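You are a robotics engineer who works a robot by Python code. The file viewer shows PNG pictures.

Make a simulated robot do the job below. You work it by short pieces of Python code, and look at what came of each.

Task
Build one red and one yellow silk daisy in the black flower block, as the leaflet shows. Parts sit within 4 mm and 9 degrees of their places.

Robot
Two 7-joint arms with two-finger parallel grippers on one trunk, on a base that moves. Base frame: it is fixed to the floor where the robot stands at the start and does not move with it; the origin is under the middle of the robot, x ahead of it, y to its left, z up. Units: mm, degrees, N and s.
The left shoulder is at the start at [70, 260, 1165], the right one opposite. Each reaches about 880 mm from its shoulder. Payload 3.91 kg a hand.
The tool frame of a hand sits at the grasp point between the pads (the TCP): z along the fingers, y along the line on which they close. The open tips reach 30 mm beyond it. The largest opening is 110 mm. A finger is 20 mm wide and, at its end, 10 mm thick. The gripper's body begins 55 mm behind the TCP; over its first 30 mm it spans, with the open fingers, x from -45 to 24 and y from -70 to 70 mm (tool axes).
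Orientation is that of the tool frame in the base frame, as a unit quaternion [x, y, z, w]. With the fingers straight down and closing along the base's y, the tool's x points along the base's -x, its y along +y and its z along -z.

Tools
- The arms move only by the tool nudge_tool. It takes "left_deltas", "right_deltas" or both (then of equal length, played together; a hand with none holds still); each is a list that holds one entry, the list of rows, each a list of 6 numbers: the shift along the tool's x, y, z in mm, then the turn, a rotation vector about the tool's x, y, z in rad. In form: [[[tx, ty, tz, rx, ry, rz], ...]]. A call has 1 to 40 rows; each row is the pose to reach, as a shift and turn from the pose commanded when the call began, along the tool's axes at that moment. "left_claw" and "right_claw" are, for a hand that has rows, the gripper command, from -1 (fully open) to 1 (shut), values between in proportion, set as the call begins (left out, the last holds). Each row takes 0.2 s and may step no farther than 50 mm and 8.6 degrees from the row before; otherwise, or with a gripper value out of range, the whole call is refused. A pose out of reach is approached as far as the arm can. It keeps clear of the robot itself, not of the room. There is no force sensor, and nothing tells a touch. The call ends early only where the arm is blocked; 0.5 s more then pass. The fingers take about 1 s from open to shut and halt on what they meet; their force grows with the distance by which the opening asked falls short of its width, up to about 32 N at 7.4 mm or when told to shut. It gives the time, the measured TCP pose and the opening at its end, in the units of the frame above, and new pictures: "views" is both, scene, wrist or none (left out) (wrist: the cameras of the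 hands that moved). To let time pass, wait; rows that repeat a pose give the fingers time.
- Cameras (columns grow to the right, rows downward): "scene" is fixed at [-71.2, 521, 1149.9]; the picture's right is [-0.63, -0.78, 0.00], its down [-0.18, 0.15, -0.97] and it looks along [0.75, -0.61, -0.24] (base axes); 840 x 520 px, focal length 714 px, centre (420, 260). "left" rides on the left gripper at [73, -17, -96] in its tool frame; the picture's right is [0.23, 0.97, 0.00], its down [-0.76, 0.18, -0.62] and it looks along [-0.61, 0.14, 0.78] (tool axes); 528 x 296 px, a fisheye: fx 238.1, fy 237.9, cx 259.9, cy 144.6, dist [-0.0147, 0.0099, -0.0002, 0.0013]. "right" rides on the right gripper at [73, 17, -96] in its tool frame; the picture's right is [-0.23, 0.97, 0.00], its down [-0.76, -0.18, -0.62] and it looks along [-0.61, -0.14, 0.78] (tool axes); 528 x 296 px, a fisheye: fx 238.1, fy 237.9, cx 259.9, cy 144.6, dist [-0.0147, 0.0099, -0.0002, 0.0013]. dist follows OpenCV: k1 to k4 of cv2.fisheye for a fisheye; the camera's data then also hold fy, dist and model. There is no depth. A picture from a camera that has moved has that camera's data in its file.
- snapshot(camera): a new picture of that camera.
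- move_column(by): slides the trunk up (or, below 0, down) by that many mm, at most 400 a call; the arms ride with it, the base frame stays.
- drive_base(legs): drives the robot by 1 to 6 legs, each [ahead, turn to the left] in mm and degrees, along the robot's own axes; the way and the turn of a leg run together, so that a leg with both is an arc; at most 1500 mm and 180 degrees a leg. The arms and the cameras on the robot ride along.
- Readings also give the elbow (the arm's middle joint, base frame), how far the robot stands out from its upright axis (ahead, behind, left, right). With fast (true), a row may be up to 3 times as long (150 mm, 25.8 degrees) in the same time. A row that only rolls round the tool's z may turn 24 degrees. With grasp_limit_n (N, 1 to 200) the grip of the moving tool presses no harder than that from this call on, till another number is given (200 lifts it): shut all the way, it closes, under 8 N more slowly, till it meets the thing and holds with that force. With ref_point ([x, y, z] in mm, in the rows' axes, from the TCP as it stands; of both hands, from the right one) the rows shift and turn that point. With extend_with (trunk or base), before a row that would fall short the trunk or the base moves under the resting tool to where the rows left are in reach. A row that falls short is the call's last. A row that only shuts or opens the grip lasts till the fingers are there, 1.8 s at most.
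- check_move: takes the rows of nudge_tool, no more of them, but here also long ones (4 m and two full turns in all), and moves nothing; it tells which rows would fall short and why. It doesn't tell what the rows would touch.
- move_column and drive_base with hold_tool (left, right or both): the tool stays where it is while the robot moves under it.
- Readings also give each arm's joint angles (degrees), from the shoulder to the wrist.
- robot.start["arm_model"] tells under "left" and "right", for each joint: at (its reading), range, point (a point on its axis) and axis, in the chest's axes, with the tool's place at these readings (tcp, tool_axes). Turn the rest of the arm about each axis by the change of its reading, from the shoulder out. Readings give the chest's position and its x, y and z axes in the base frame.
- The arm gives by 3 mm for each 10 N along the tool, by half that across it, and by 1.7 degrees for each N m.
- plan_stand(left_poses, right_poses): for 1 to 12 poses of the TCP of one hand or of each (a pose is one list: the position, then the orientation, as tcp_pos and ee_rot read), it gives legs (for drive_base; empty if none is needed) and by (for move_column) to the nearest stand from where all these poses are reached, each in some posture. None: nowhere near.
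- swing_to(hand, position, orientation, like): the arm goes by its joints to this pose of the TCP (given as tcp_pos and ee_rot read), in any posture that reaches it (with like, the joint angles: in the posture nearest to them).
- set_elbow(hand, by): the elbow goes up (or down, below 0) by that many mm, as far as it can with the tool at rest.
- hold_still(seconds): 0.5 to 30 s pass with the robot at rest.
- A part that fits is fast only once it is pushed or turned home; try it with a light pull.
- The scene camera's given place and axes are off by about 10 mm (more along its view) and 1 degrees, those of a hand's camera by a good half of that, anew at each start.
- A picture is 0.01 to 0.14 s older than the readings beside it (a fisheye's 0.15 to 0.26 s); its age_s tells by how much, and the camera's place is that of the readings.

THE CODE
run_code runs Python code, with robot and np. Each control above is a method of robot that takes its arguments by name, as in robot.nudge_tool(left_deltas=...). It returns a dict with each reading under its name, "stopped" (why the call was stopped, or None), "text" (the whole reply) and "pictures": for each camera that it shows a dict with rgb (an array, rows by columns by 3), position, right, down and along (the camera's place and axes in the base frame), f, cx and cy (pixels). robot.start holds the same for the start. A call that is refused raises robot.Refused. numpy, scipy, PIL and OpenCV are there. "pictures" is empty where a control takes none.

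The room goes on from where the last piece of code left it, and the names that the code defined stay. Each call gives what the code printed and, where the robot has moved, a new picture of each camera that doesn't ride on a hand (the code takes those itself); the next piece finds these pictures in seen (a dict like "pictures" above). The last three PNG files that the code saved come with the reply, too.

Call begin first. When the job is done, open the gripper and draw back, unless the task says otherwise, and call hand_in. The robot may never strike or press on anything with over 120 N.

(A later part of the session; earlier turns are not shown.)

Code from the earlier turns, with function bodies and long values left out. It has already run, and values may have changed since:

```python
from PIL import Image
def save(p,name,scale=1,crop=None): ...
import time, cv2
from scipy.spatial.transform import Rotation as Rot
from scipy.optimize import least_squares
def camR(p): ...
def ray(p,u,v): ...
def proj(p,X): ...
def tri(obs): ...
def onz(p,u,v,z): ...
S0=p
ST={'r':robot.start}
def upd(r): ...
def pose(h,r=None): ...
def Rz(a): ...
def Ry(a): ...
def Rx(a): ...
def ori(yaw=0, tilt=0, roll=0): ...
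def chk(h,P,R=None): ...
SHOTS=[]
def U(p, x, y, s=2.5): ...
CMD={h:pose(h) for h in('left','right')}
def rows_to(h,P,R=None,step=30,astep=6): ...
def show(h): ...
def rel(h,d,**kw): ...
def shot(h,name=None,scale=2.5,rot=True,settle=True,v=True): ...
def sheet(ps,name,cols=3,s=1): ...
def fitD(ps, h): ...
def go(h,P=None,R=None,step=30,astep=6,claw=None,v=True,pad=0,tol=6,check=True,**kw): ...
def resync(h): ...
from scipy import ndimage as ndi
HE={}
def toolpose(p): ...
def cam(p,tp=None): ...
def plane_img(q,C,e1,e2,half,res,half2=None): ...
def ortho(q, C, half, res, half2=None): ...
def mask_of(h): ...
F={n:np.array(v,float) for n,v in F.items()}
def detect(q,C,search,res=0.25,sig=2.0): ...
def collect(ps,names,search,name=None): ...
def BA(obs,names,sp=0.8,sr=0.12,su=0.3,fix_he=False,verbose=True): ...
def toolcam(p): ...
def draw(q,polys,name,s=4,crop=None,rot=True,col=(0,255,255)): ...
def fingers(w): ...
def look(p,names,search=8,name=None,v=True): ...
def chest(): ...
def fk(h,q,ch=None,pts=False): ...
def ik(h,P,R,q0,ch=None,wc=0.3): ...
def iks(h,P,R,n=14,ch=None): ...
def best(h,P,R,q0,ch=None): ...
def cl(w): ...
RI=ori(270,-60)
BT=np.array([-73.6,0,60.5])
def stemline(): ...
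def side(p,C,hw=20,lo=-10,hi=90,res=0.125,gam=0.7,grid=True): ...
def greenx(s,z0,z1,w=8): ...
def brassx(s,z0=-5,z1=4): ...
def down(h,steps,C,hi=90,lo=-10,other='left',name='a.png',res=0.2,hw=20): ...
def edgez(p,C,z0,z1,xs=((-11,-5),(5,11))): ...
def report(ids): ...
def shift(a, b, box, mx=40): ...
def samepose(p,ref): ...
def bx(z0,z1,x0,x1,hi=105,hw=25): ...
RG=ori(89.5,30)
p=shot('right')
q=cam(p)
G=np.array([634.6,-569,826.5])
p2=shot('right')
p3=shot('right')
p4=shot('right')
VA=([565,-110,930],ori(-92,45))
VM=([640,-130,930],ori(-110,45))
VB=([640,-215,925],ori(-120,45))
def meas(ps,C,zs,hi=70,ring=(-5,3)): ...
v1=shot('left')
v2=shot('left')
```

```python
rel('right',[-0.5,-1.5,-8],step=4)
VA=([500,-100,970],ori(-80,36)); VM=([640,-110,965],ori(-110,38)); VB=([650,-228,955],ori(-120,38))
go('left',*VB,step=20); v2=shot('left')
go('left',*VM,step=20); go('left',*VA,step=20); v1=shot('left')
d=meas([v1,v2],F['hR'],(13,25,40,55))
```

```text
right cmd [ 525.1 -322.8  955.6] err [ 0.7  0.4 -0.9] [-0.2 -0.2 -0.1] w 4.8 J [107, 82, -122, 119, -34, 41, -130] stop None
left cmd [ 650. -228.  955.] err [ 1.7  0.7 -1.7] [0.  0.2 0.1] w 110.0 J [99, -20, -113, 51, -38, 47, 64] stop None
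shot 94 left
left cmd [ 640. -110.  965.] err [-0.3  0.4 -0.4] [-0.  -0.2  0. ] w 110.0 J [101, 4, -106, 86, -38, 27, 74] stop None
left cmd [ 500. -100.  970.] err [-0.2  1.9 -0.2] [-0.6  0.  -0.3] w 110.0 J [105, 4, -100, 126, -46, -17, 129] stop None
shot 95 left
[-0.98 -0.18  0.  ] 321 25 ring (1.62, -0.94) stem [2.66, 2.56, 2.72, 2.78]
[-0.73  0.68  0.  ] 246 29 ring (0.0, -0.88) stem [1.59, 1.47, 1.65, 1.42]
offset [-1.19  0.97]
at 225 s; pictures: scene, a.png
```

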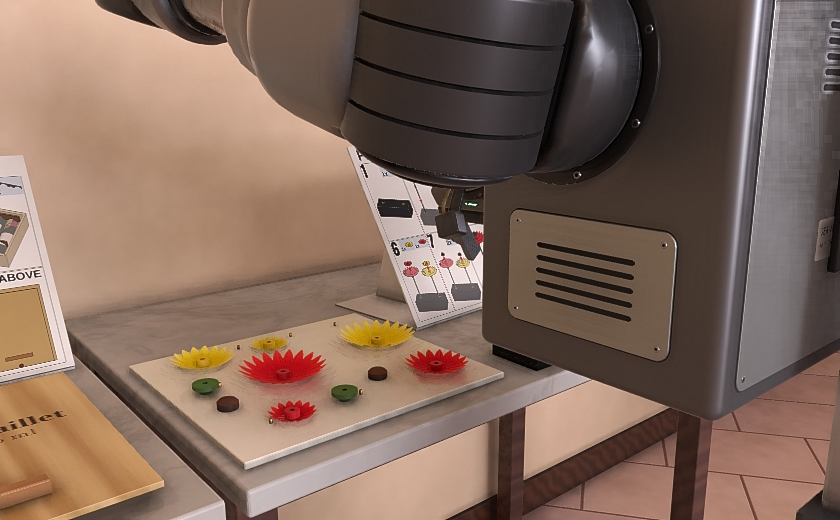

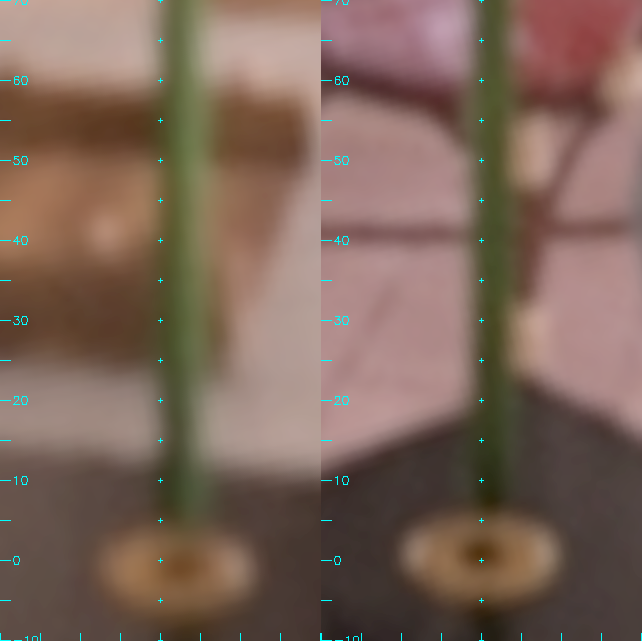

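```python
rel('right',[0.75,-1.3,-1],pad=1)
v1=shot('left')
go('left',*VM,step=20); go('left',*VB,step=20); v2=shot('left')
d=meas([v1,v2],F['hR'],(13,25,40,55),ring=(-7,4))
```

```text
right cmd [ 525.8 -324.1  954.6] err [0.2 0.9 0.1] [-0.2 -0.2  0.1] w 4.8 J [107, 82, -121, 119, -35, 41, -130] stop None
shot 96 left
left cmd [ 640. -110.  965.] err [ 0.   1.6 -0.2] [-0.1 -0.  -0.1] w 110.0 J [101, 5, -106, 86, -38, 27, 74] stop None
left cmd [ 650. -228.  955.] err [ 1.   0.1 -2.1] [-0.1  0.  -0.2] w 110.0 J [99, -20, -113, 51, -38, 47, 64] stop None
shot 97 left
[-0.98 -0.18  0.  ] 321 25 ring (1.44, -1.5) stem [2.55, 2.43, 2.57, 2.65]
[-0.73  0.69  0.  ] 248 28 ring (-1.12, -0.94) stem [-1.36, -1.63, -1.56, -1.8]
offset [-0.81 -1.4 ]
at 231 s; pictures: scene, a.png
```

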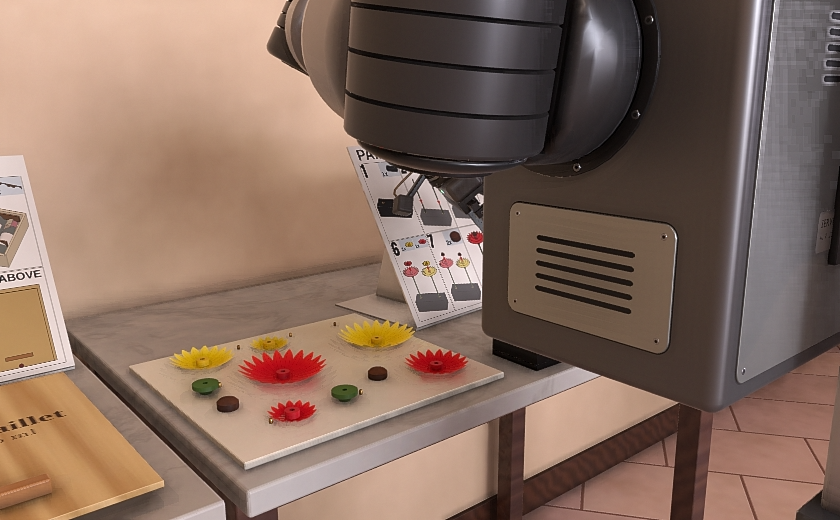

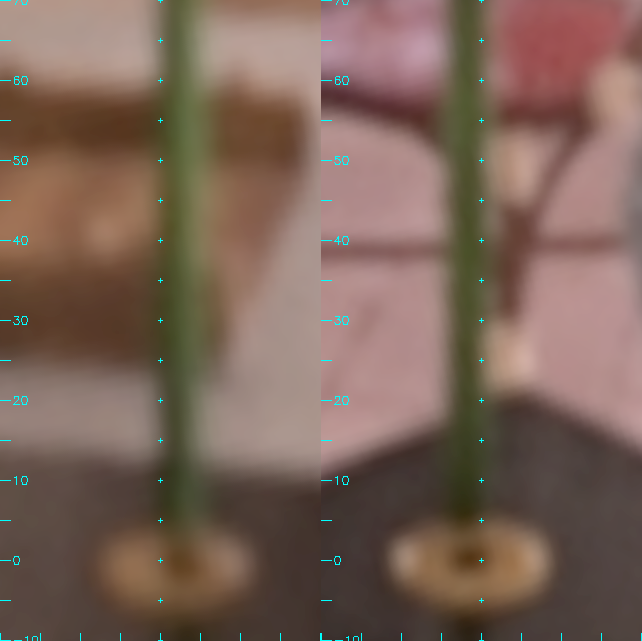

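```python
rel('right',[0.35,0.55,0],pad=1)
def down(h,steps,C,hi=90,lo=-10,other='left',name='a.png',res=0.2,hw=20):
    ims=[];own=[];ps=[]
    for dz in steps:
        if dz: rel(h,[0,0,-dz],step=2,v=False,tol=12)
        p=shot(other,v=False); show(h); ps.append(p)
        ims.append(side(samepose(p,ps[0]),C,hw=hw,hi=hi,lo=lo,res=res)['im'])
        o=shot(h,v=False,settle=False); own.append(draw(cam(o),[],None,2,(190,130,350,296)))
    Image.fromarray(np.hstack(ims)).save(name); Image.fromarray(np.hstack(own)).save('own.png')
    return ps
ps=down('right',[0,4,4,4,4],F['hR'],hi=100)
```

```text
right cmd [ 526.2 -323.5  954.6] err [ 0.   0.6 -0.1] [-0.1 -0.2 -0. ] w 4.8 J [107, 82, -122, 119, -34, 41, -130] stop None
right cmd [ 526.2 -323.5  954.6] err [ 0.   0.6 -0. ] [-0.1 -0.2 -0. ] w 4.8 J [107, 82, -122, 119, -34, 41, -130] stop None
right cmd [ 526.2 -323.5  950.6] err [-1.2  0.3 -0.1] [-0.1 -0.2 -0. ] w 4.8 J [106, 82, -122, 118, -34, 41, -130] stop None
right cmd [ 526.2 -323.5  946.6] err [ 1.6  1.1 -0.5] [-0.1 -0.2 -0. ] w 4.8 J [105, 82, -122, 118, -33, 40, -131] stop None
right cmd [ 526.2 -323.5  942.6] err [ 1.3  1.3 -0.1] [-0.1 -0.2 -0. ] w 4.8 J [105, 81, -122, 118, -32, 40, -131] stop None
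right cmd [ 526.2 -323.5  938.6] err [ 1.5  0.2 -1.4] [-0.2 -0.2  0.1] w 4.8 J [104, 81, -122, 118, -32, 40, -132] stop None
at 237 s; pictures: scene, a.png, own.png
```

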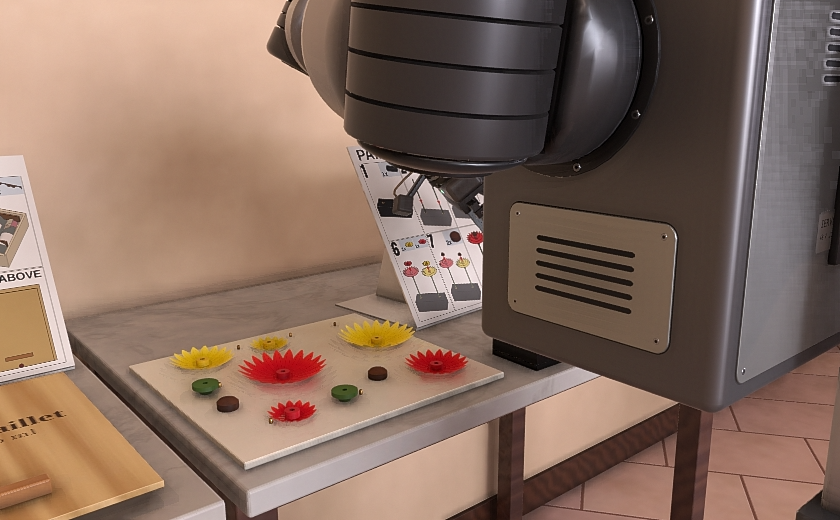

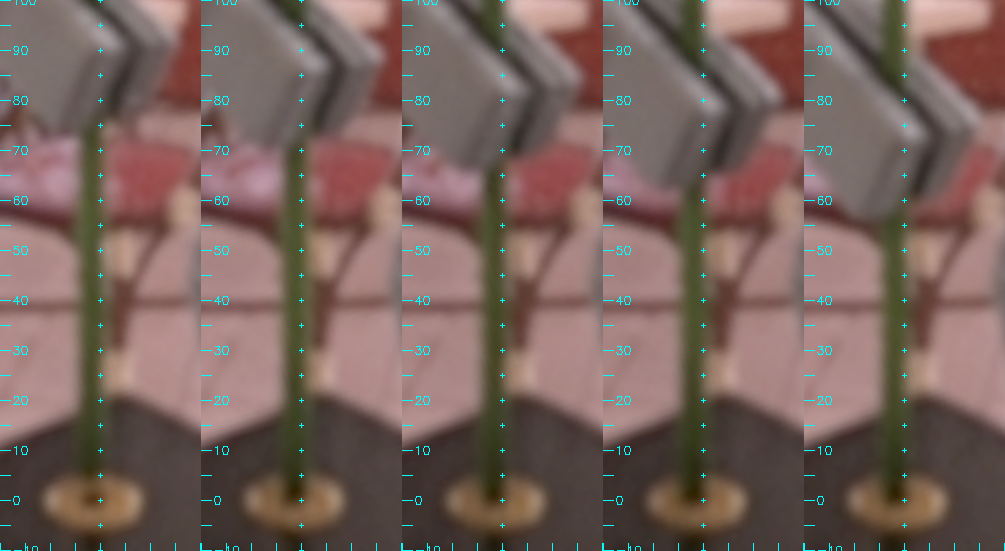

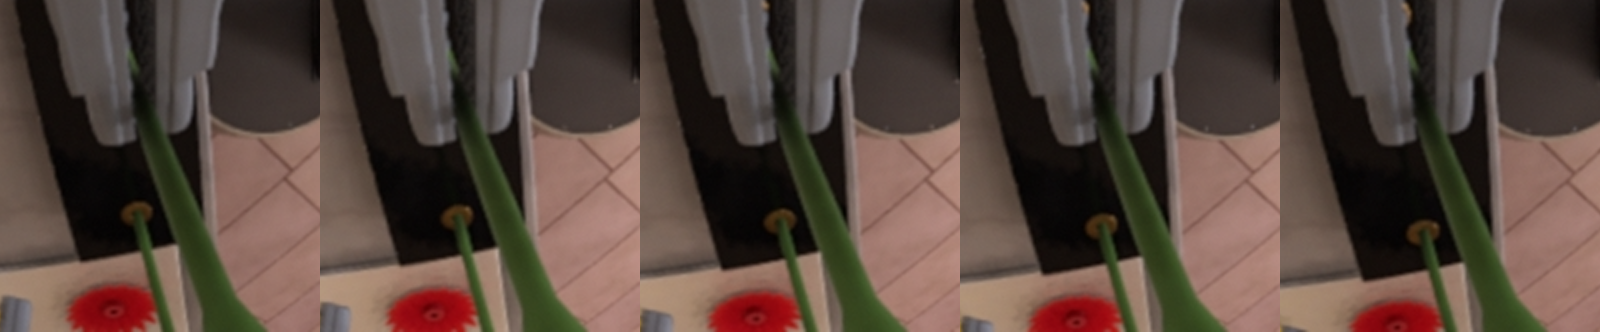

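```python
ps=down('right',[12,12,6,3,2,2,2],F['hR'],hi=80)
```

```text
right cmd [ 526.2 -323.5  926.6] err [ 1.3  1.4 -0.9] [-0.2 -0.1  0. ] w 4.8 J [102, 80, -123, 117, -30, 40, -133] stop None
right cmd [ 526.2 -323.5  914.6] err [ 1.2  0.7 -0.4] [-0.1 -0.1  0.1] w 4.8 J [100, 80, -124, 116, -29, 40, -134] stop None
right cmd [ 526.2 -323.5  908.6] err [1.6 0.9 0.1] [-0.1 -0.   0.1] w 4.8 J [99, 79, -124, 115, -28, 39, -135] stop None
right cmd [ 526.2 -323.5  905.6] err [ 1.   2.1 -1.2] [-0.1 -0.2 -0. ] w 4.8 J [99, 79, -124, 115, -28, 39, -135] stop None
right cmd [ 526.2 -323.5  903.6] err [ 0.4  0.3 -0.6] [-0.1 -0.2 -0. ] w 4.8 J [98, 79, -124, 115, -28, 39, -135] stop None
right cmd [ 526.2 -323.5  901.6] err [0.3 0.1 1.3] [ 0.1 -0.3  0.1] w 4.8 J [98, 79, -124, 115, -27, 39, -136] stop None
right cmd [ 526.2 -323.5  899.6] err [0.6 0.3 3.3] [ 0.1 -0.2  0.1] w 4.8 J [98, 79, -124, 115, -27, 39, -135] stop None
at 248 s; pictures: scene, a.png
```

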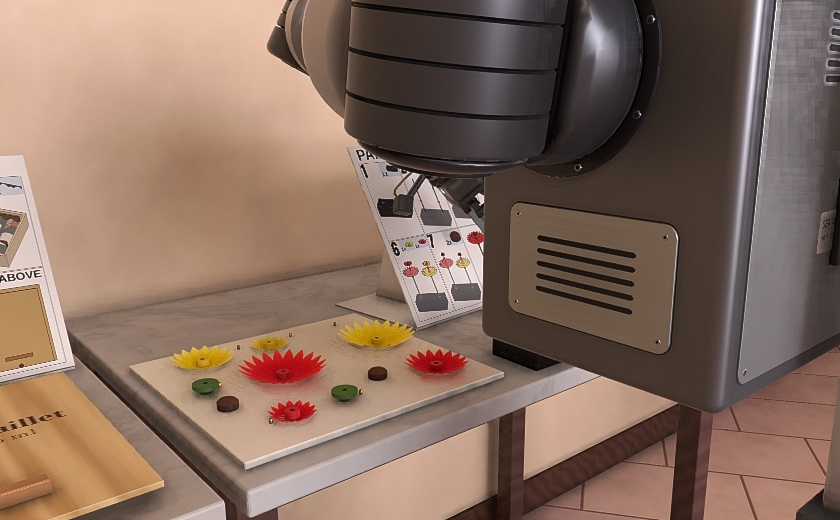

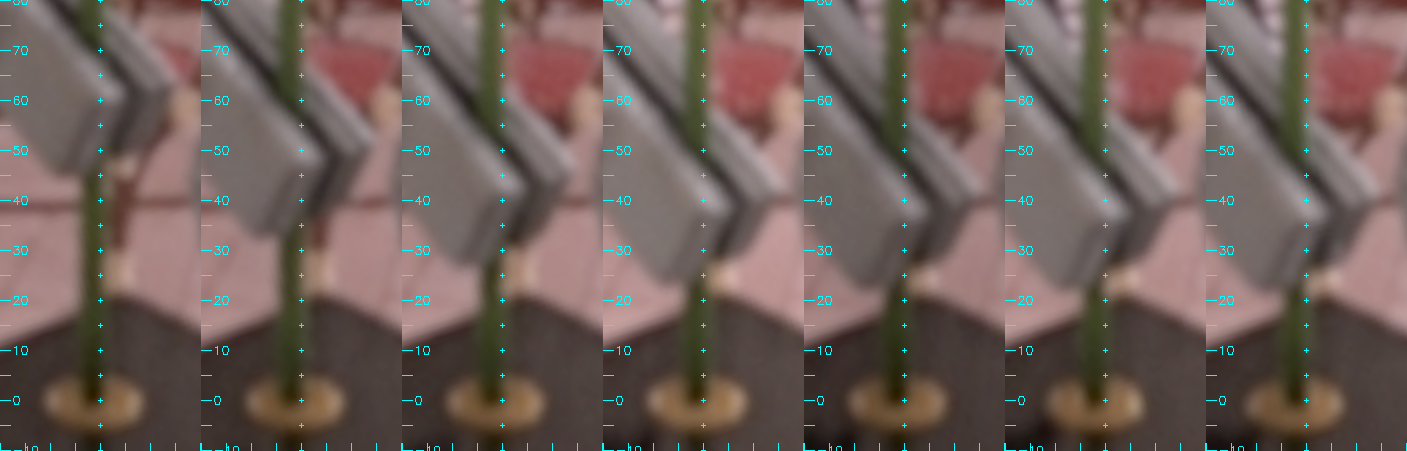

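```python
rel('right',[0,0,3],pad=1,tol=8)
go('right',claw=cl(30),pad=5)
go('right',CMD['right'][0]+[0,-50,15],step=12)
go('right',[527,-400,980],RI,claw=-1)
go('right',[530,-390,1060],ori(270,-50))
w1=shot('right')
go('left',*VM,step=20)
go('left',[620,-90,1040],ori(-115,45),step=20)
w2=shot('left')
TL=np.array([529.5,-182.1,1020]);TR=np.array([527.1,-305.7,1020])
Image.fromarray(np.hstack([side(p,C,lo=-60,hi=15)['im'] for p in(w1,w2) for C in(TL,TR)])).save('a.png')
draw(cam(w1),[],'b.png',2);draw(cam(w2),[],'c.png',2);
```

```text
right cmd [ 526.2 -323.5  902.6] err [0.6 0.3 0.3] [ 0.1 -0.3  0.1] w 4.8 J [98, 79, -124, 115, -27, 39, -135] stop None
right cmd [ 526.2 -323.5  902.6] err [ 1.1  0.  -0.2] [-0.3  0.1  0.1] w 29.5 J [98, 79, -124, 115, -28, 39, -135] stop None
right cmd [ 526.2 -373.5  917.6] err [ 1.7 -1.2 -0.9] [-0.4  0.1 -0. ] w 29.5 J [102, 83, -122, 109, -38, 47, -142] stop None
right cmd [ 527. -400.  980.] err [ 0.6 -0.4  0.9] [-0.3 -0.1 -0.2] w 109.8 J [110, 86, -116, 108, -52, 53, -142] stop None
right cmd [ 530. -390. 1060.] err [-0.4  2.   1.5] [-0.2  0.2  0.2] w 109.8 J [120, 83, -104, 113, -69, 50, -134] stop None
shot 122 right
left cmd [ 640. -110.  965.] err [-2.   1.4 -1.8] [ 0.1 -0.  -0.1] w 110.0 J [100, 4, -105, 86, -39, 27, 73] stop None
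left cmd [ 620.  -90. 1040.] err [-1.3  1.5  0.1] [-0.   0.1  0.2] w 110.0 J [105, 11, -100, 91, -38, 35, 75] stop None
shot 123 left
at 258 s; pictures: scene, a.png, b.png, c.png
```

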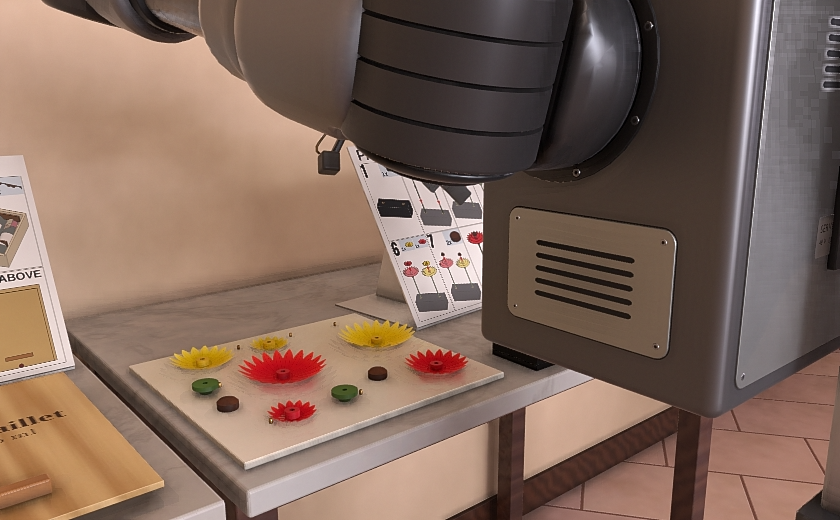

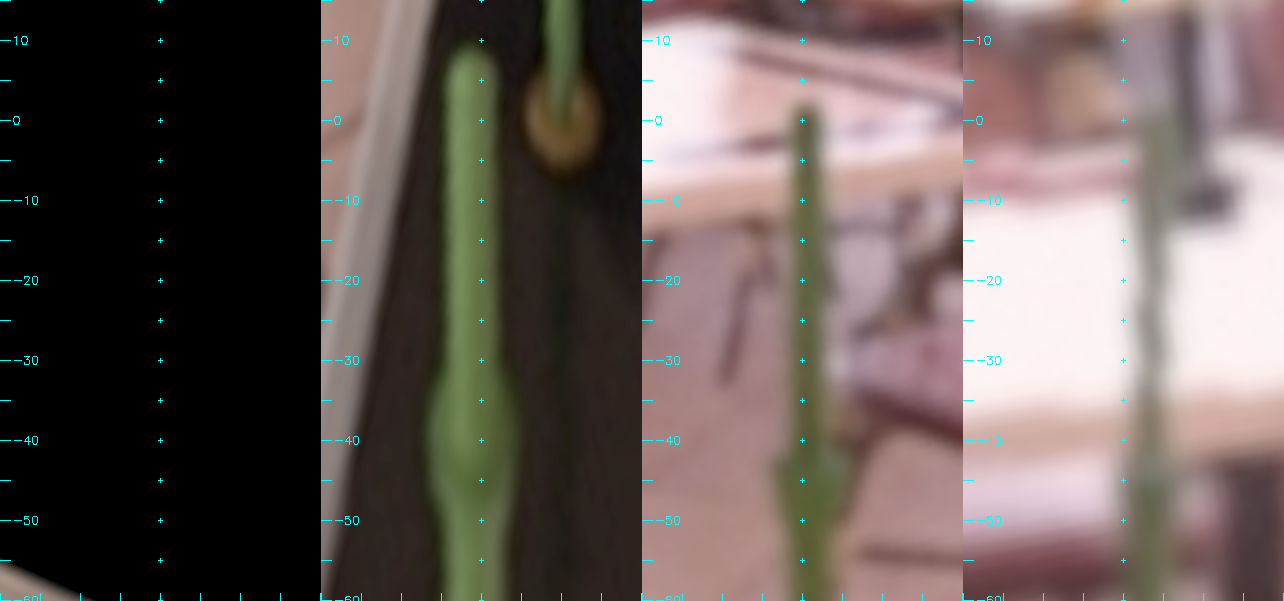

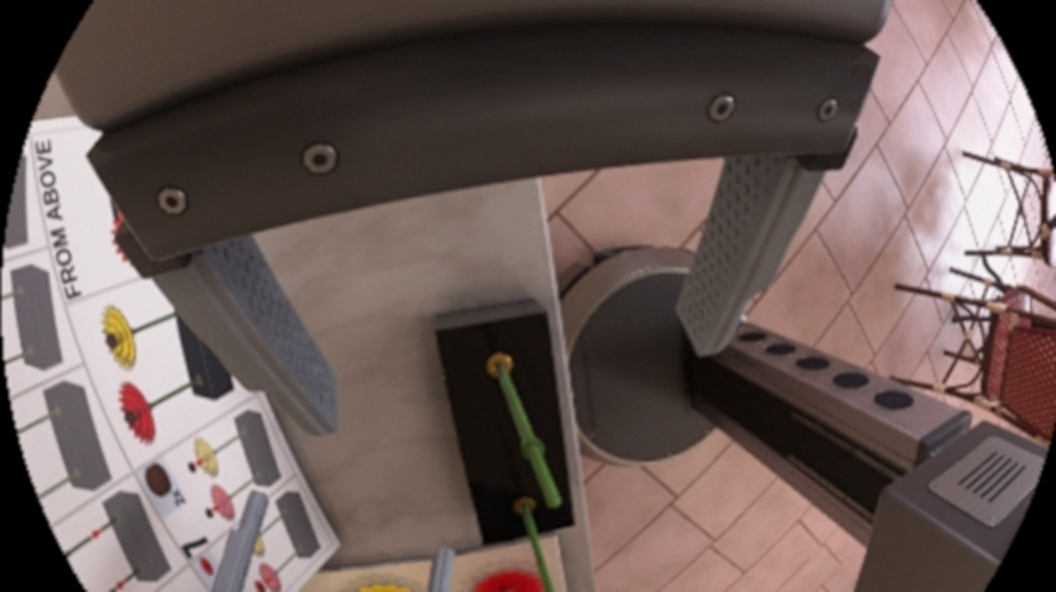

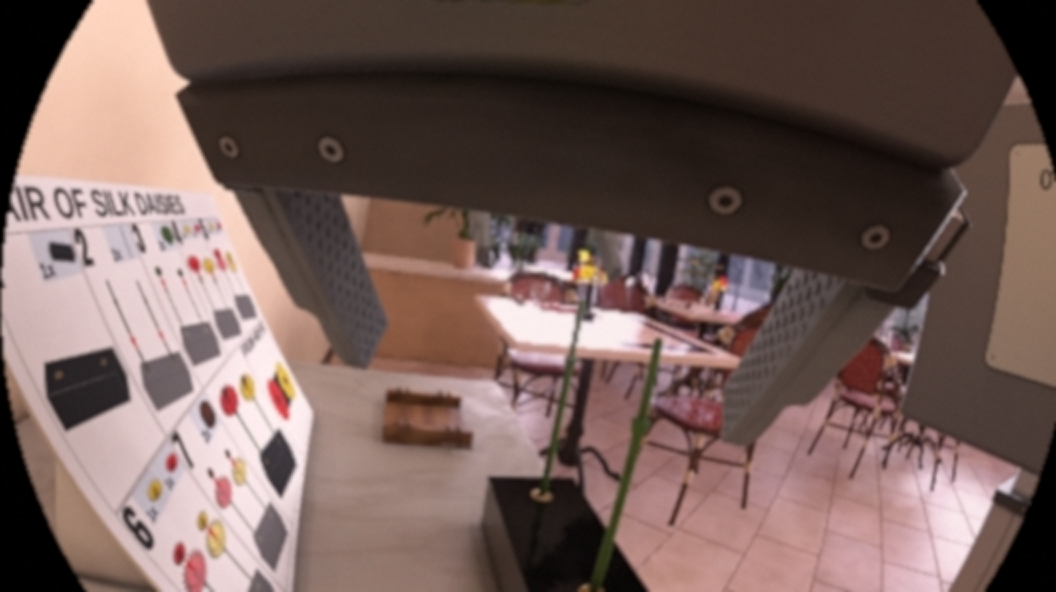

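```python
c,Rc=chest(); print(c)
q0=[110,0,-115,70,-65,35,90]
for bx_,by_,hd,dz in[(137,0,0,0),(137,0,-20,0),(137,0,-30,0),(100,0,-30,0),(137,0,-30,80)]:
    ch=(np.array([bx_,by_,c[2]+dz]),Rz(hd)); print('base',bx_,by_,hd,dz)
    for nm,P,y in[('pinR hi',[527,-306,1075],-90),('pinR lo',[527,-306,1005],-90),('pinL hi',[529,-182,1075],-90),('yS',[774,80,838],-60),('yM',[769,173,838],-60),('rS',[560,163,838],-60),('cap2',[625,205,838],-60)]:
        print('  ',nm,best('left',P,ori(y,0),q0,ch))
    for nm,P,R in[('obs1',[527,-380,1000],ori(90,60)),('obs2',[590,-360,1000],ori(135,60)),('obs3',[480,-370,1000],ori(55,60))]:
        print('  ',nm,best('right',P,R,[100,70,-110,110,-40,40,30],ch))
```

```text
[ 137.1   -0.  1158.4]
base 137 0 0 0
   pinR hi [128, -23, -99, 79, -55, 35, 115] e109 m0
   pinR lo [114, -23, -96, 80, -64, 22, 110] e113 m0
   pinL hi [129, -23, -100, 80, -67, 39, 109] e16 m0
   yS [96, -4, -126, 54, -63, 26, 92] e0 m19
   yM [97, 10, -122, 65, -64, 19, 87] e0 m20
   rS [98, 22, -115, 121, -67, -4, 126] e0 m17
   cap2 [99, 27, -117, 108, -66, 1, 110] e0 m18
   obs1 [112, 86, -114, 112, -50, 52, 44] e0 m32
   obs2 [115, 36, -147, 77, -84, 86, -34] e15 m0
   obs3 [99, 109, -101, 139, -34, 20, 73] e0 m5
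base 137 0 -20 0
   pinR hi [127, -23, -109, 67, -70, 43, 113] e12 m0
   pinR lo [113, -23, -101, 65, -80, 27, 109] e9 m0
   pinL hi [123, -4, -96, 97, -77, 31, 122] e0 m7
   yS [99, 32, -119, 87, -66, 9, 105] e0 m18
   yM [101, 44, -121, 94, -66, 6, 99] e0 m18
   rS [100, 46, -121, 141, -69, -14, 140] e0 m3
   cap2 [102, 56, -121, 128, -69, -8, 119] e0 m15
   obs1 [90, 52, -89, 94, -58, 53, 39] e0 m26
   obs2 [105, 16, -147, 58, 13, 105, 53] e0 m0
   obs3 [91, 73, -97, 127, -28, 16, 76] e0 m17
base 137 0 -30 0
   pinR hi [122, -12, -103, 75, -79, 36, 117] e0 m5
   pinR lo [113, -11, -103, 79, -78, 26, 120] e0 m6
   pinL hi [129, 7, -105, 110, -66, 33, 135] e0 m18
   yS [102, 48, -122, 99, -66, 4, 110] e0 m18
   yM [105, 61, -124, 103, -67, 2, 101] e0 m17
   rS [114, 53, -147, 144, -54, -18, 137] e16 m0
   cap2 [106, 72, -126, 136, -72, -11, 121] e0 m8
   obs1 [95, 35, -99, 82, -54, 60, 36] e0 m30
   obs2 [99, -2, -146, 38, 0, 115, 40] e6 m0
   obs3 [81, 57, -82, 119, -36, 18, 74] e0 m25
base 100 0 -30 0
   pinR hi [122, -12, -108, 69, -79, 38, 110] e0 m5
   pinR lo [115, -11, -109, 75, -73, 30, 115] e0 m11
   pinL hi [126, 9, -104, 104, -73, 32, 126] e0 m11
   yS [100, 46, -121, 89, -67, 7, 103] e0 m17
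   yM [103, 58, -123, 94, -67, 5, 95] e0 m17
   rS [102, 63, -123, 142, -71, -14, 135] e0 m2
   cap2 [107, 71, -125, 128, -71, -8, 114] e0 m13
   obs1 [97, 28, -106, 73, -47, 66, 37] e0 m37
   obs2 [97, -4, -144, 32, 0, 115, 41] e32 m0
   obs3 [84, 52, -85, 112, -35, 19, 74] e0 m32
base 137 0 -30 80
   pinR hi [112, -11, -103, 79, -77, 25, 121] e0 m7
   pinR lo [104, -12, -105, 79, -75, 17, 121] e0 m9
   pinL hi [111, 7, -97, 112, -78, 18, 135] e0 m6
   yS [89, 46, -118, 92, -61, -2, 105] e0 m23
   yM [90, 59, -120, 97, -60, -3, 97] e0 m24
   rS [82, 60, -120, 138, -66, -30, 133] e0 m6
   cap2 [90, 69, -125, 127, -60, -21, 112] e0 m17
   obs1 [92, 33, -111, 80, -39, 60, 37] e0 m36
   obs2 [88, -3, -147, 28, 8, 115, 44] e7 m0
   obs3 [89, 54, -112, 115, -15, 17, 68] e0 m29
at 258 s; pictures: none, as the robot has not moved
```

```python
for bx_,by_,hd,dz in[(60,0,-32,0),(60,0,-35,40),(80,0,-32,40)]:
    ch=(np.array([bx_,by_,c[2]+dz]),Rz(hd)); print('base',bx_,by_,hd,dz)
    for nm,P,y in[('pinR hi',[527,-306,1075],-90),('pinR lo',[527,-306,1005],-90),('pinL hi',[529,-182,1075],-90),('yS',[774,80,838],-90),('yM',[769,173,838],-90),('rS',[560,163,838],-90),('cap2',[625,205,838],-90)]:
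        print('  ',nm,best('left',P,ori(y,0),q0,ch))
    for nm,P,R in[('obsR90',[527,-380,1000],ori(90,60)),('obsR0',[450,-306,1000],ori(0,60)),('obsR20',[455,-330,1000],ori(20,60)),('obsL0',[450,-182,1000],ori(0,60)),('obsL60',[470,-250,1000],ori(55,60))]:
        print('  ',nm,best('right',P,R,[100,50,-110,110,-40,10,80],ch))
```

```text
base 60 0 -32 0
   pinR hi [123, -9, -117, 68, -73, 42, 107] e0 m11
   pinR lo [116, -8, -116, 72, -70, 33, 112] e0 m14
   pinL hi [127, 12, -111, 101, -70, 33, 120] e0 m14
   yS [100, 46, -123, 80, -66, 12, 66] e0 m18
   yM [103, 57, -126, 84, -66, 10, 59] e0 m18
   rS [105, 67, -124, 135, -71, -10, 96] e0 m9
   cap2 [108, 73, -126, 120, -71, -5, 77] e0 m13
   obsR90 [98, 15, -112, 55, -49, 76, 32] e0 m35
   obsR0 [111, 19, -116, 138, -50, -59, 165] e0 m6
   obsR20 [92, 43, -98, 130, -28, -32, 106] e0 m14
   obsL0 [135, -17, -147, 137, -2, -64, 172] e46 m0
   obsL60 [88, 35, -92, 116, -28, 3, 84] e0 m28
base 60 0 -35 40
   pinR hi [120, -3, -116, 76, -70, 35, 114] e0 m14
   pinR lo [111, -3, -115, 78, -69, 26, 115] e0 m15
   pinL hi [124, 16, -112, 107, -69, 27, 125] e0 m15
   yS [95, 50, -123, 80, -62, 8, 66] e0 m22
   yM [98, 62, -125, 84, -63, 6, 58] e0 m21
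   rS [96, 71, -124, 133, -67, -17, 92] e0 m11
   cap2 [100, 78, -124, 119, -67, -10, 74] e0 m17
   obsR90 [94, 7, -117, 44, -51, 81, 25] e0 m30
   obsR0 [89, 24, -98, 133, -53, -62, 144] e0 m11
   obsR20 [83, 39, -96, 126, -24, -32, 97] e0 m18
   obsL0 [49, 8, -80, 132, 14, -94, 46] e0 m12
   obsL60 [82, 30, -92, 111, -28, 4, 78] e0 m33
base 80 0 -32 40
   pinR hi [120, -8, -114, 75, -70, 36, 115] e0 m14
   pinR lo [111, -7, -113, 76, -70, 26, 116] e0 m14
   pinL hi [122, 12, -108, 106, -70, 27, 126] e0 m14
   yS [95, 47, -121, 83, -63, 7, 69] e0 m21
   yM [97, 59, -124, 87, -63, 5, 61] e0 m21
   rS [95, 66, -123, 135, -67, -18, 96] e0 m9
   cap2 [98, 73, -124, 121, -67, -11, 77] e0 m17
   obsR90 [94, 19, -110, 60, -49, 70, 30] e0 m35
   obsR0 [104, 21, -118, 139, -46, -67, 158] e0 m5
   obsR20 [82, 46, -96, 132, -24, -35, 97] e0 m12
   obsL0 [62, 13, -95, 138, 18, -98, 61] e0 m6
   obsL60 [82, 37, -92, 118, -28, 0, 79] e0 m26
at 258 s; pictures: none, as the robot has not moved
```

```python
go('right',[550,-470,1060],ori(250,-30))
go('right',[560,-490,1060],ori(180,-15))
go('right',[560,-490,1060],ori(95,10))
go('left',[650,150,1060],ori(-70,15))
r=upd(robot.drive_base(legs=[[-67,0],[0,-33]]))
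print(r['text'])
r=upd(robot.move_column(by=30))
resync('left');resync('right')
show('left');show('right'); print(ST['r']['chest position'])
```

```text
right cmd [ 550. -470. 1060.] err [-0.2 -0.7  0.9] [-0.1 -0.  -0.3] w 109.8 J [142, 81, -121, 108, -84, 34, -127] stop None
right cmd [ 560. -490. 1060.] err [ 1.8  1.6 -0.6] [-0.1  0.2 -0.4] w 109.8 J [154, 71, -136, 120, -84, 13, -46] stop None
right cmd [ 560. -490. 1060.] err [-0.3  0.2 -0.1] [-0.4  0.3 -0.1] w 109.8 J [149, 63, -140, 104, -85, 32, 27] stop None
left cmd [ 650.  150. 1060.] err [-0.2  3.   0.2] [-0.1 -0.1 -0. ] w 110.0 J [122, 30, -107, 110, -64, 23, 104] stop None
time_s: 272.3
left_tcp_pos: [587.8, -140.7, 1060.7]
left_ee_rot: [0.772, 0.623, -0.102, 0.082]
left_grip_width: 110.0
left_joint angles: [122.8, 30.2, -108.5, 109.7, -63.1, 23.3, 103.8]
left_elbow: [602.3, 170.2, 1336.4]
right_tcp_pos: [170.9, -638.3, 1060.6]
right_ee_rot: [-0.521, 0.849, 0.047, 0.072]
right_grip_width: 109.8
right_joint angles: [149.0, 63.0, -140.8, 103.8, -84.6, 32.4, 27.1]
right_elbow: [-81.3, -598.2, 1308.5]
trunk travel left (down, up): [-669.0, 271.0]
robot x, y, heading: [70.4, 0.0, -31.9]
stands out: [581.0, 284.0, 498.0, 668.0]
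chest position: [71.6, 0.2, 1158.5]
chest axes: [[0.8492, -0.5281, -0.0003], [0.5281, 0.8492, -0.0002], [0.0003, 0.0, 1.0]]
left cmd [ 584.7 -141.2 1089.6] err [0. 0. 0.] [0. 0. 0.] w 110.0 J [123, 30, -109, 110, -63, 24, 104] stop None
right cmd [ 171.1 -639.8 1089.5] err [0. 0. 0.] [0. 0. 0.] w 109.8 J [149, 63, -141, 104, -85, 33, 27] stop None
[72.3, 0.1, 1188.3]
at 275 s; pictures: scene
```

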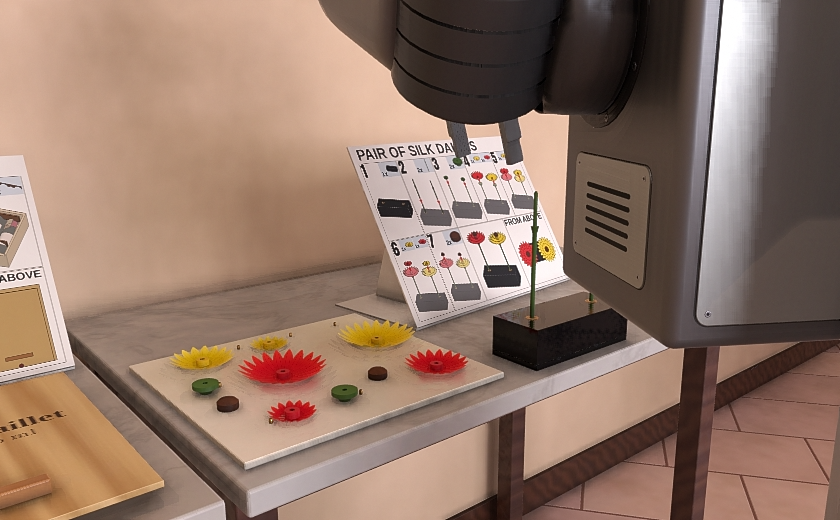

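```python
r=upd(robot.move_column(by=95))
resync('left');resync('right')
go('left',[620,0,1120],ori(-70,10))
go('left',[640,100,1000],ori(-53,0))
t1=shot('left'); look(t1,['rM','rL','rS','yL','g1','g2','yM','yS'],search=6)
go('left',[740,130,930],ori(-53,0))
t2=shot('left'); look(t2,['rL','yL','g2','yM','yS'],search=8,name='a.png')
draw(cam(t2),[],'b.png',2); print(ST['r']['chest position'])
```

```text
left cmd [ 620.    0. 1120.] err [ 0.3 -5.1  0.9] [-0.4 -0.1 -0.1] w 110.0 J [121, 47, -114, 124, -70, 11, 128] stop None
left cmd [ 640.  100. 1000.] err [-1.  -0.9 -0.4] [-0.3 -0.  -0.2] w 110.0 J [109, 56, -123, 120, -70, 1, 130] stop None
shot 124 left
124 rM [ 0.  -0.5  0. ] 20.8
124 rL [0.8 0.  0. ] 36.3
124 yL [ 0.2 -0.5  0. ] 28.1
124 g2 [1.  0.5 0. ] 24.9
124 yM [1.2 0.2 0. ] 33.3
124 yS [-2. -3.  0.] 29.3
left cmd [740. 130. 930.] err [ 1.2 -0.6 -2.4] [-0.2  0.1 -0.3] w 110.0 J [99, 55, -125, 92, -62, 4, 106] stop None
shot 125 left
125 rL [0.8 1.  0. ] 48.9
125 yL [-5.   3.2  0. ] 6.2
125 yM [-1.  1.  0.] 51.4
125 yS [-3.5 -3.2  0. ] 46.9
[70.5, -0.6, 1281.5]
at 286 s; pictures: scene, a.png, b.png
```

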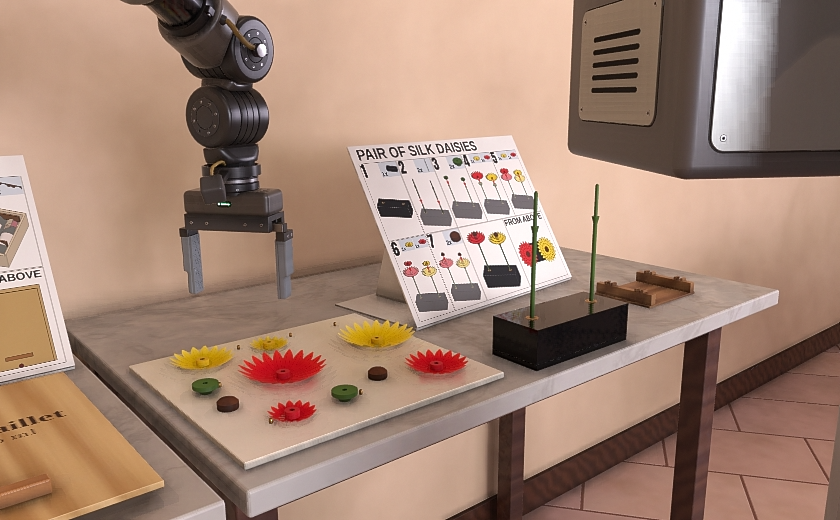

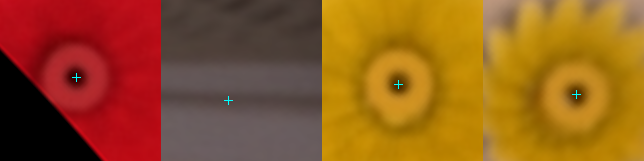

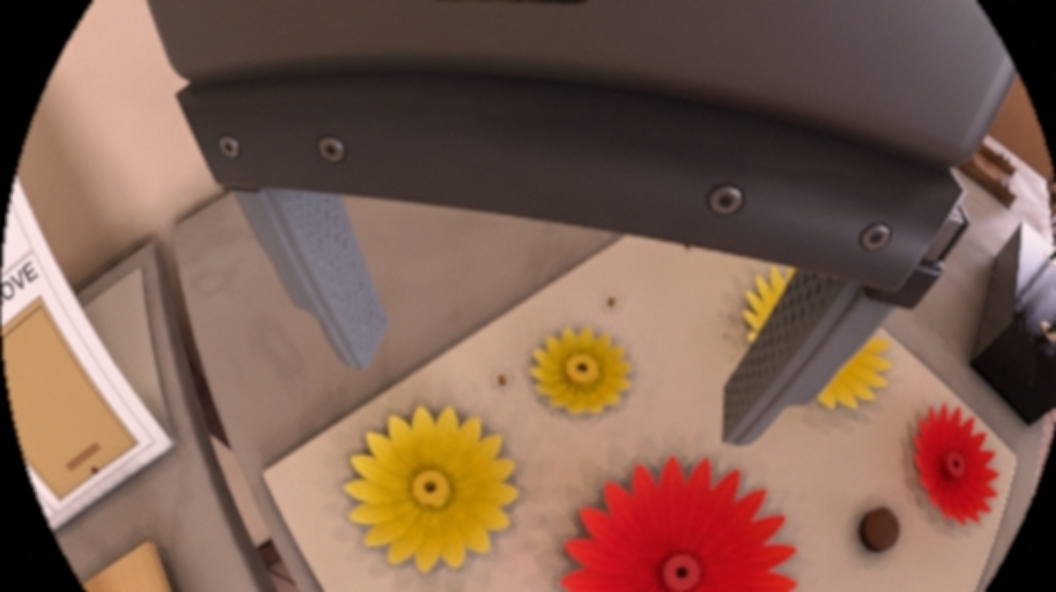

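```python
def look1(p,n,z=None,search=6):
    C=F[n].copy()
    if z: C[2]=z
    return detect(cam(p),C,search)[0]
for n in('yM','yS'): F[n]=look1(t2,n,818,9)-[0.4,0.5,0]
print({n:F[n].round(1).tolist() for n in F})
sc=shot('scene')
big=cv2.resize(S0['rgb'],None,fx=8,fy=8,interpolation=cv2.INTER_CUBIC)
tiles=[]
guess={'hL':(532,317),'hR':(590,301),'rM':(436,362),'rL':(282,370),'rS':(289,405),'yL':(376,336),'yM':(203,359),'yS':(269,343),'g1':(344,389),'g2':(205,383)}
g=S0['rgb'].max(2).astype(np.float32); g8=cv2.resize(g,None,fx=8,fy=8,interpolation=cv2.INTER_CUBIC)
dog=ndi.gaussian_filter(g8,(14,24))-ndi.gaussian_filter(g8,(5,11))
SU={}
for n,(u,v) in guess.items():
    U8,V8=u*8+4,v*8+4; w=dog[V8-20:V8+20,U8-28:U8+28]; i,j=np.unravel_index(w.argmax(),w.shape)
    uu,vv=U8-28+j,V8-20+i; SU[n]=((uu+0.5)/8-0.5,(vv+0.5)/8-0.5)
    t_=big[vv-100:vv+140,uu-150:uu+150].copy(); cv2.drawMarker(t_,(150,100),(0,255,255),cv2.MARKER_CROSS,8,1); tiles.append(t_)
Image.fromarray(np.vstack([np.hstack(tiles[:5]),np.hstack(tiles[5:])])).save('a.png')
p=SHOTS[29]
F['c1']=np.array([590,28,816.]);F['c2']=np.array([626,204,816.])
Image.fromarray(np.hstack([side(p,[F[n][0],F[n][1],800],hw=hw,lo=-5,hi=40,res=0.125)['im'] for n,hw in(('rS',32),('g1',22),('rM',30),('c1',16))])).save('b.png')
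print([side(p,[F[n][0],F[n][1],815])['elev'].round() for n in('rS','g1','rM','c1')])
```

```text
{'hL': [529.5, -182.1, 855.8], 'hR': [527.1, -305.7, 855.6], 'rM': [562.7, -42.5, 817.8], 'rL': [662.6, 116.1, 818.1], 'rS': [560.2, 163.1, 818.1], 'yL': [687.4, -43.3, 817.4], 'yM': [765.5, 173.9, 818.0], 'yS': [768.4, 78.5, 818.0], 'g1': [562.5, 94.9, 820.7], 'g2': [682.1, 205.3, 820.8]}
shot 126 scene
[np.float64(24.0), np.float64(26.0), np.float64(21.0), np.float64(22.0)]
at 286 s; pictures: scene, a.png, b.png
```

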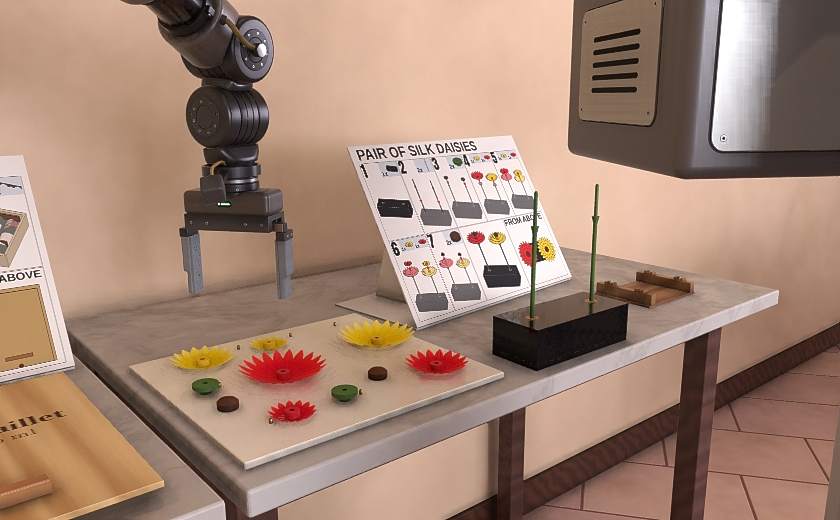

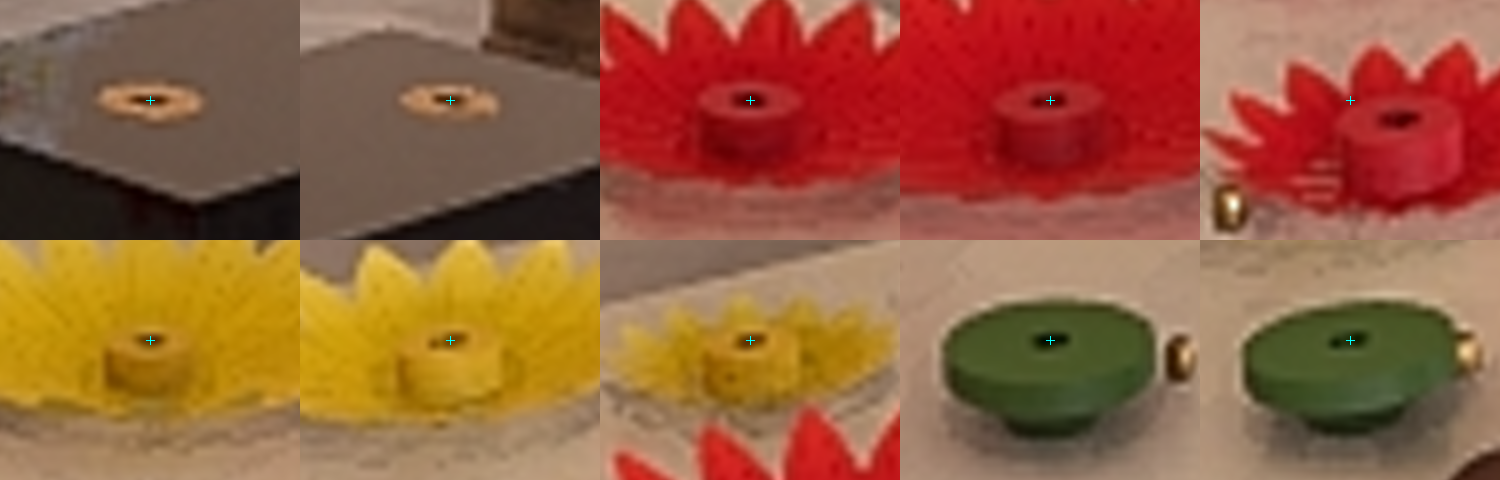

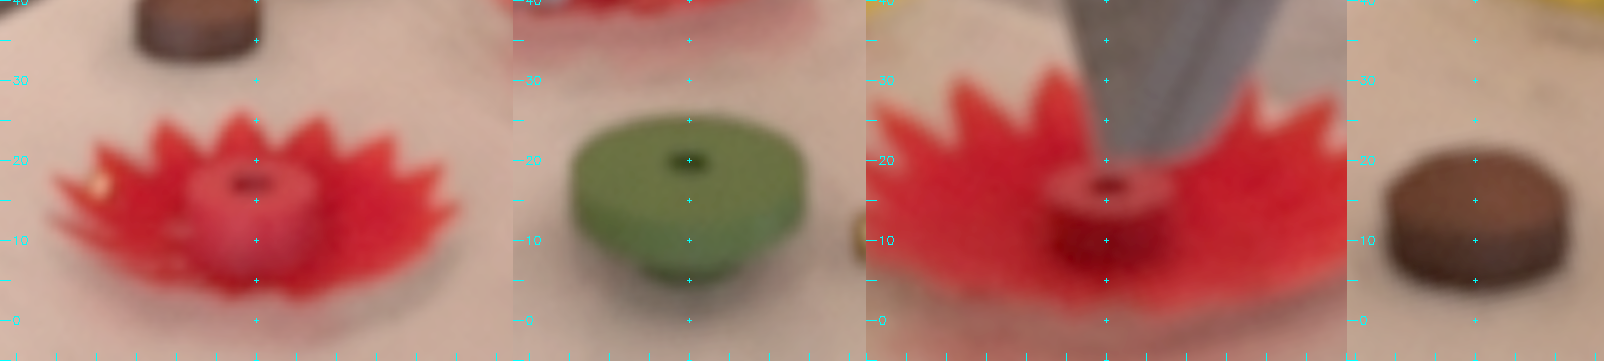

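```python
SU['rS']=(SU['rS'][0]+51/8,SU['rS'][1]+19/8)
def sccam(x,p=S0):
    q=dict(p); q['position']=S0['position']+x[:3]
    q['right'],q['down'],q['along']=Rot.from_matrix(camR(S0)).as_matrix()@Rot.from_rotvec(np.radians(x[3:])).as_matrix().T
    return q
s=least_squares(lambda x:np.r_[np.concatenate([(proj(sccam(x),F[n])-SU[n])/0.4 for n in SU]),x/[10,10,15,1,1,1]],np.zeros(6))
SCX=s.x; print(SCX.round(2),(s.fun[:20]*0.4).round(1))
def cam(p,tp=None):
    if p['h']=='scene': return sccam(SCX,p)
    q=dict(p)
    P,R=tp if tp is not None else p.get('fit') or toolpose(p)
    t,Rm=HE[p['h']]
    q['position']=P+R@t; A=Rm@R.T
    q['right'],q['down'],q['along']=A
    return q
TL=np.array([529.5,-182.1,1022]);TR=np.array([527.1,-305.7,1022])
# observer poses: camera 190 mm from the pin, a little below its tip
def obs_pose(T,yaw=37,tilt=68,D=190,dz=-12):
    R=ori(yaw,tilt); d=np.array([np.cos(np.radians(yaw)),np.sin(np.radians(yaw)),0])
    camp=T-d*D+[0,0,dz]
    return camp-R@HE['right'][0],R
for T in(TL,TR):
    P,R=obs_pose(T); print(P.round(),best('right',P,R,ST['r']['right_joint angles']))
show('right')
Image.fromarray(np.hstack([side(sc,C,lo=-60,hi=15)['im'] for C in(TL,TR)])).save('a.png')
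```

```text
[  5.27 -10.61  -4.52  -0.13  -0.51  -1.  ] [ 0.1  0.   0.1  0.  -0.2 -0.1  0.1 -0.1 -0.1 -0.1  0.   0.  -0.4  0.1
 -0.2 -0.  -0.2  0.2  0.7  0. ]
[ 474. -238. 1041.] [62, 36, -84, 122, -17, -24, 71] e0 m22
[ 472. -362. 1041.] [71, 49, -93, 113, -12, -2, 71] e0 m31
right cmd [ 169.4 -639.2 1185.7] err [ 1.2 -1.1  0. ] [-0.1  0.1  0. ] w 109.8 J [149, 63, -141, 104, -85, 33, 27] stop None
at 286 s; pictures: a.png
```

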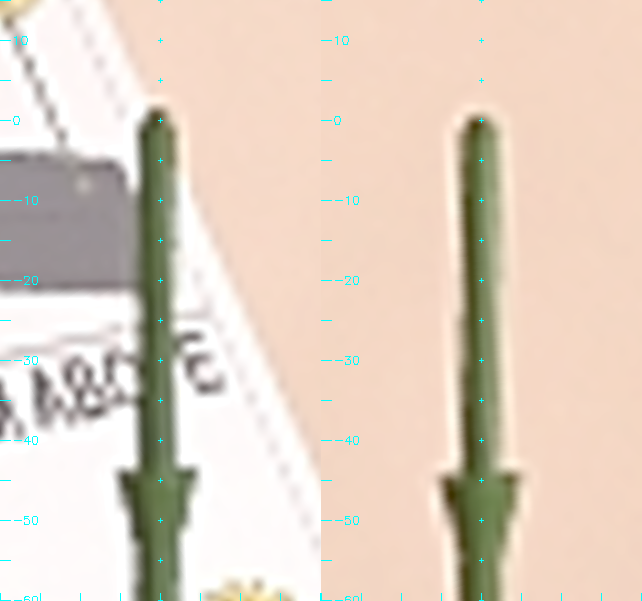

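```python
TL=np.array([529.5,-182.1,1023.3]);TR=np.array([527.1,-305.7,1023.0])
def obs_pose(T,yaw=37,off=28,tilt=68,D=175,dz=-12):
    R=ori(yaw+off,tilt); d=np.array([np.cos(np.radians(yaw)),np.sin(np.radians(yaw)),0])
    return T-d*D+[0,0,dz]-R@HE['right'][0],R
OL=obs_pose(TL); OR=obs_pose(TR,off=-28)
for P,R in(OL,OR): print(P.round(),best('right',P,R,ST['r']['right_joint angles']))
go('right',[300,-500,1120],ori(55,35),claw=cl(2))
go('right',[390,-330,1050],ori(55,68))
go('right',*OL,step=20)
o=shot('right')
draw(cam(o),[TL,TR],'a.png',2)
RP=ori(-85,0)
go('left',[600,100,950],RP,claw=cl(42))
go('left',F['g1']+[0,0,30+15],RP,step=20)
p=shot('left'); look(p,['g1'])
def inhand(p,zt,guess=(0,0),search=5,sig=2.0):
    # hole centre in the tool frame, on the plane z=zt
    q=toolcam(p); res=0.1; half=search+14
    C=np.array([guess[0],guess[1],zt])
    im=plane_img(q,C,[0,-1,0],[1,0,0],half,res)
    g=im.astype(np.float32).max(2)
    dog=ndi.gaussian_filter(g,2.0*sig/res)-ndi.gaussian_filter(g,sig*0.8/res)
    n=g.shape[0];c=(n-1)/2; yy,xx=np.mgrid[:n,:n]
    i,j=np.unravel_index(np.where(np.hypot(xx-c,yy-c)*res<search,dog,-1e9).argmax(),dog.shape)
    im=(255*(im/255.)**0.7).astype(np.uint8); cv2.drawMarker(im,(int(j),int(i)),(0,255,255),cv2.MARKER_CROSS,12,1)
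    cv2.drawMarker(im,(int(c+guess[1]/res),int(c-guess[0]/res)),(255,255,255),cv2.MARKER_TILTED_CROSS,8,1)
    return C+np.array([(i-c)*res,-(j-c)*res,0]),im
X,im=inhand(p,45); print(X)
draw(toolcam(p),fingers(42),'b.png',4,(170,80,400,260));
```

```text
[ 448. -191. 1043.] [58, 30, -71, 114, -39, 4, 62] e0 m30
[ 500. -405. 1042.] [66, 47, -89, 118, -5, -34, 77] e0 m26
right cmd [ 300. -500. 1120.] err [2.2 1.3 0.4] [-0.1  0.3 -0. ] w 0.0 J [120, 64, -120, 117, -50, 29, 65] stop None
right cmd [ 390. -330. 1050.] err [0.4 0.5 2.7] [-0.1  0.1 -0.2] w 0.0 J [85, 53, -114, 120, -5, 13, 67] stop None
right cmd [ 447.7 -190.7 1042.7] err [ 1.3  0.8 -1. ] [-0.   0.3 -0.1] w 0.0 J [83, 30, -111, 115, -5, 6, 71] stop None
shot 127 right
left cmd [600. 100. 950.] err [-0.7 -0.9  0.1] [-0.1  0.2 -0.2] w 42.4 J [102, 55, -124, 125, -66, -8, 103] stop None
left cmd [562.5  94.9 865.7] err [ 0.8 -1.5 -0.7] [-0.2  0.2 -0.1] w 42.4 J [87, 51, -124, 123, -59, -20, 103] stop None
shot 128 left
128 g1 [-0.5  0.8  0. ] 28.7
[ 2.1 -0.7 45. ]
at 297 s; pictures: scene, a.png, b.png
```

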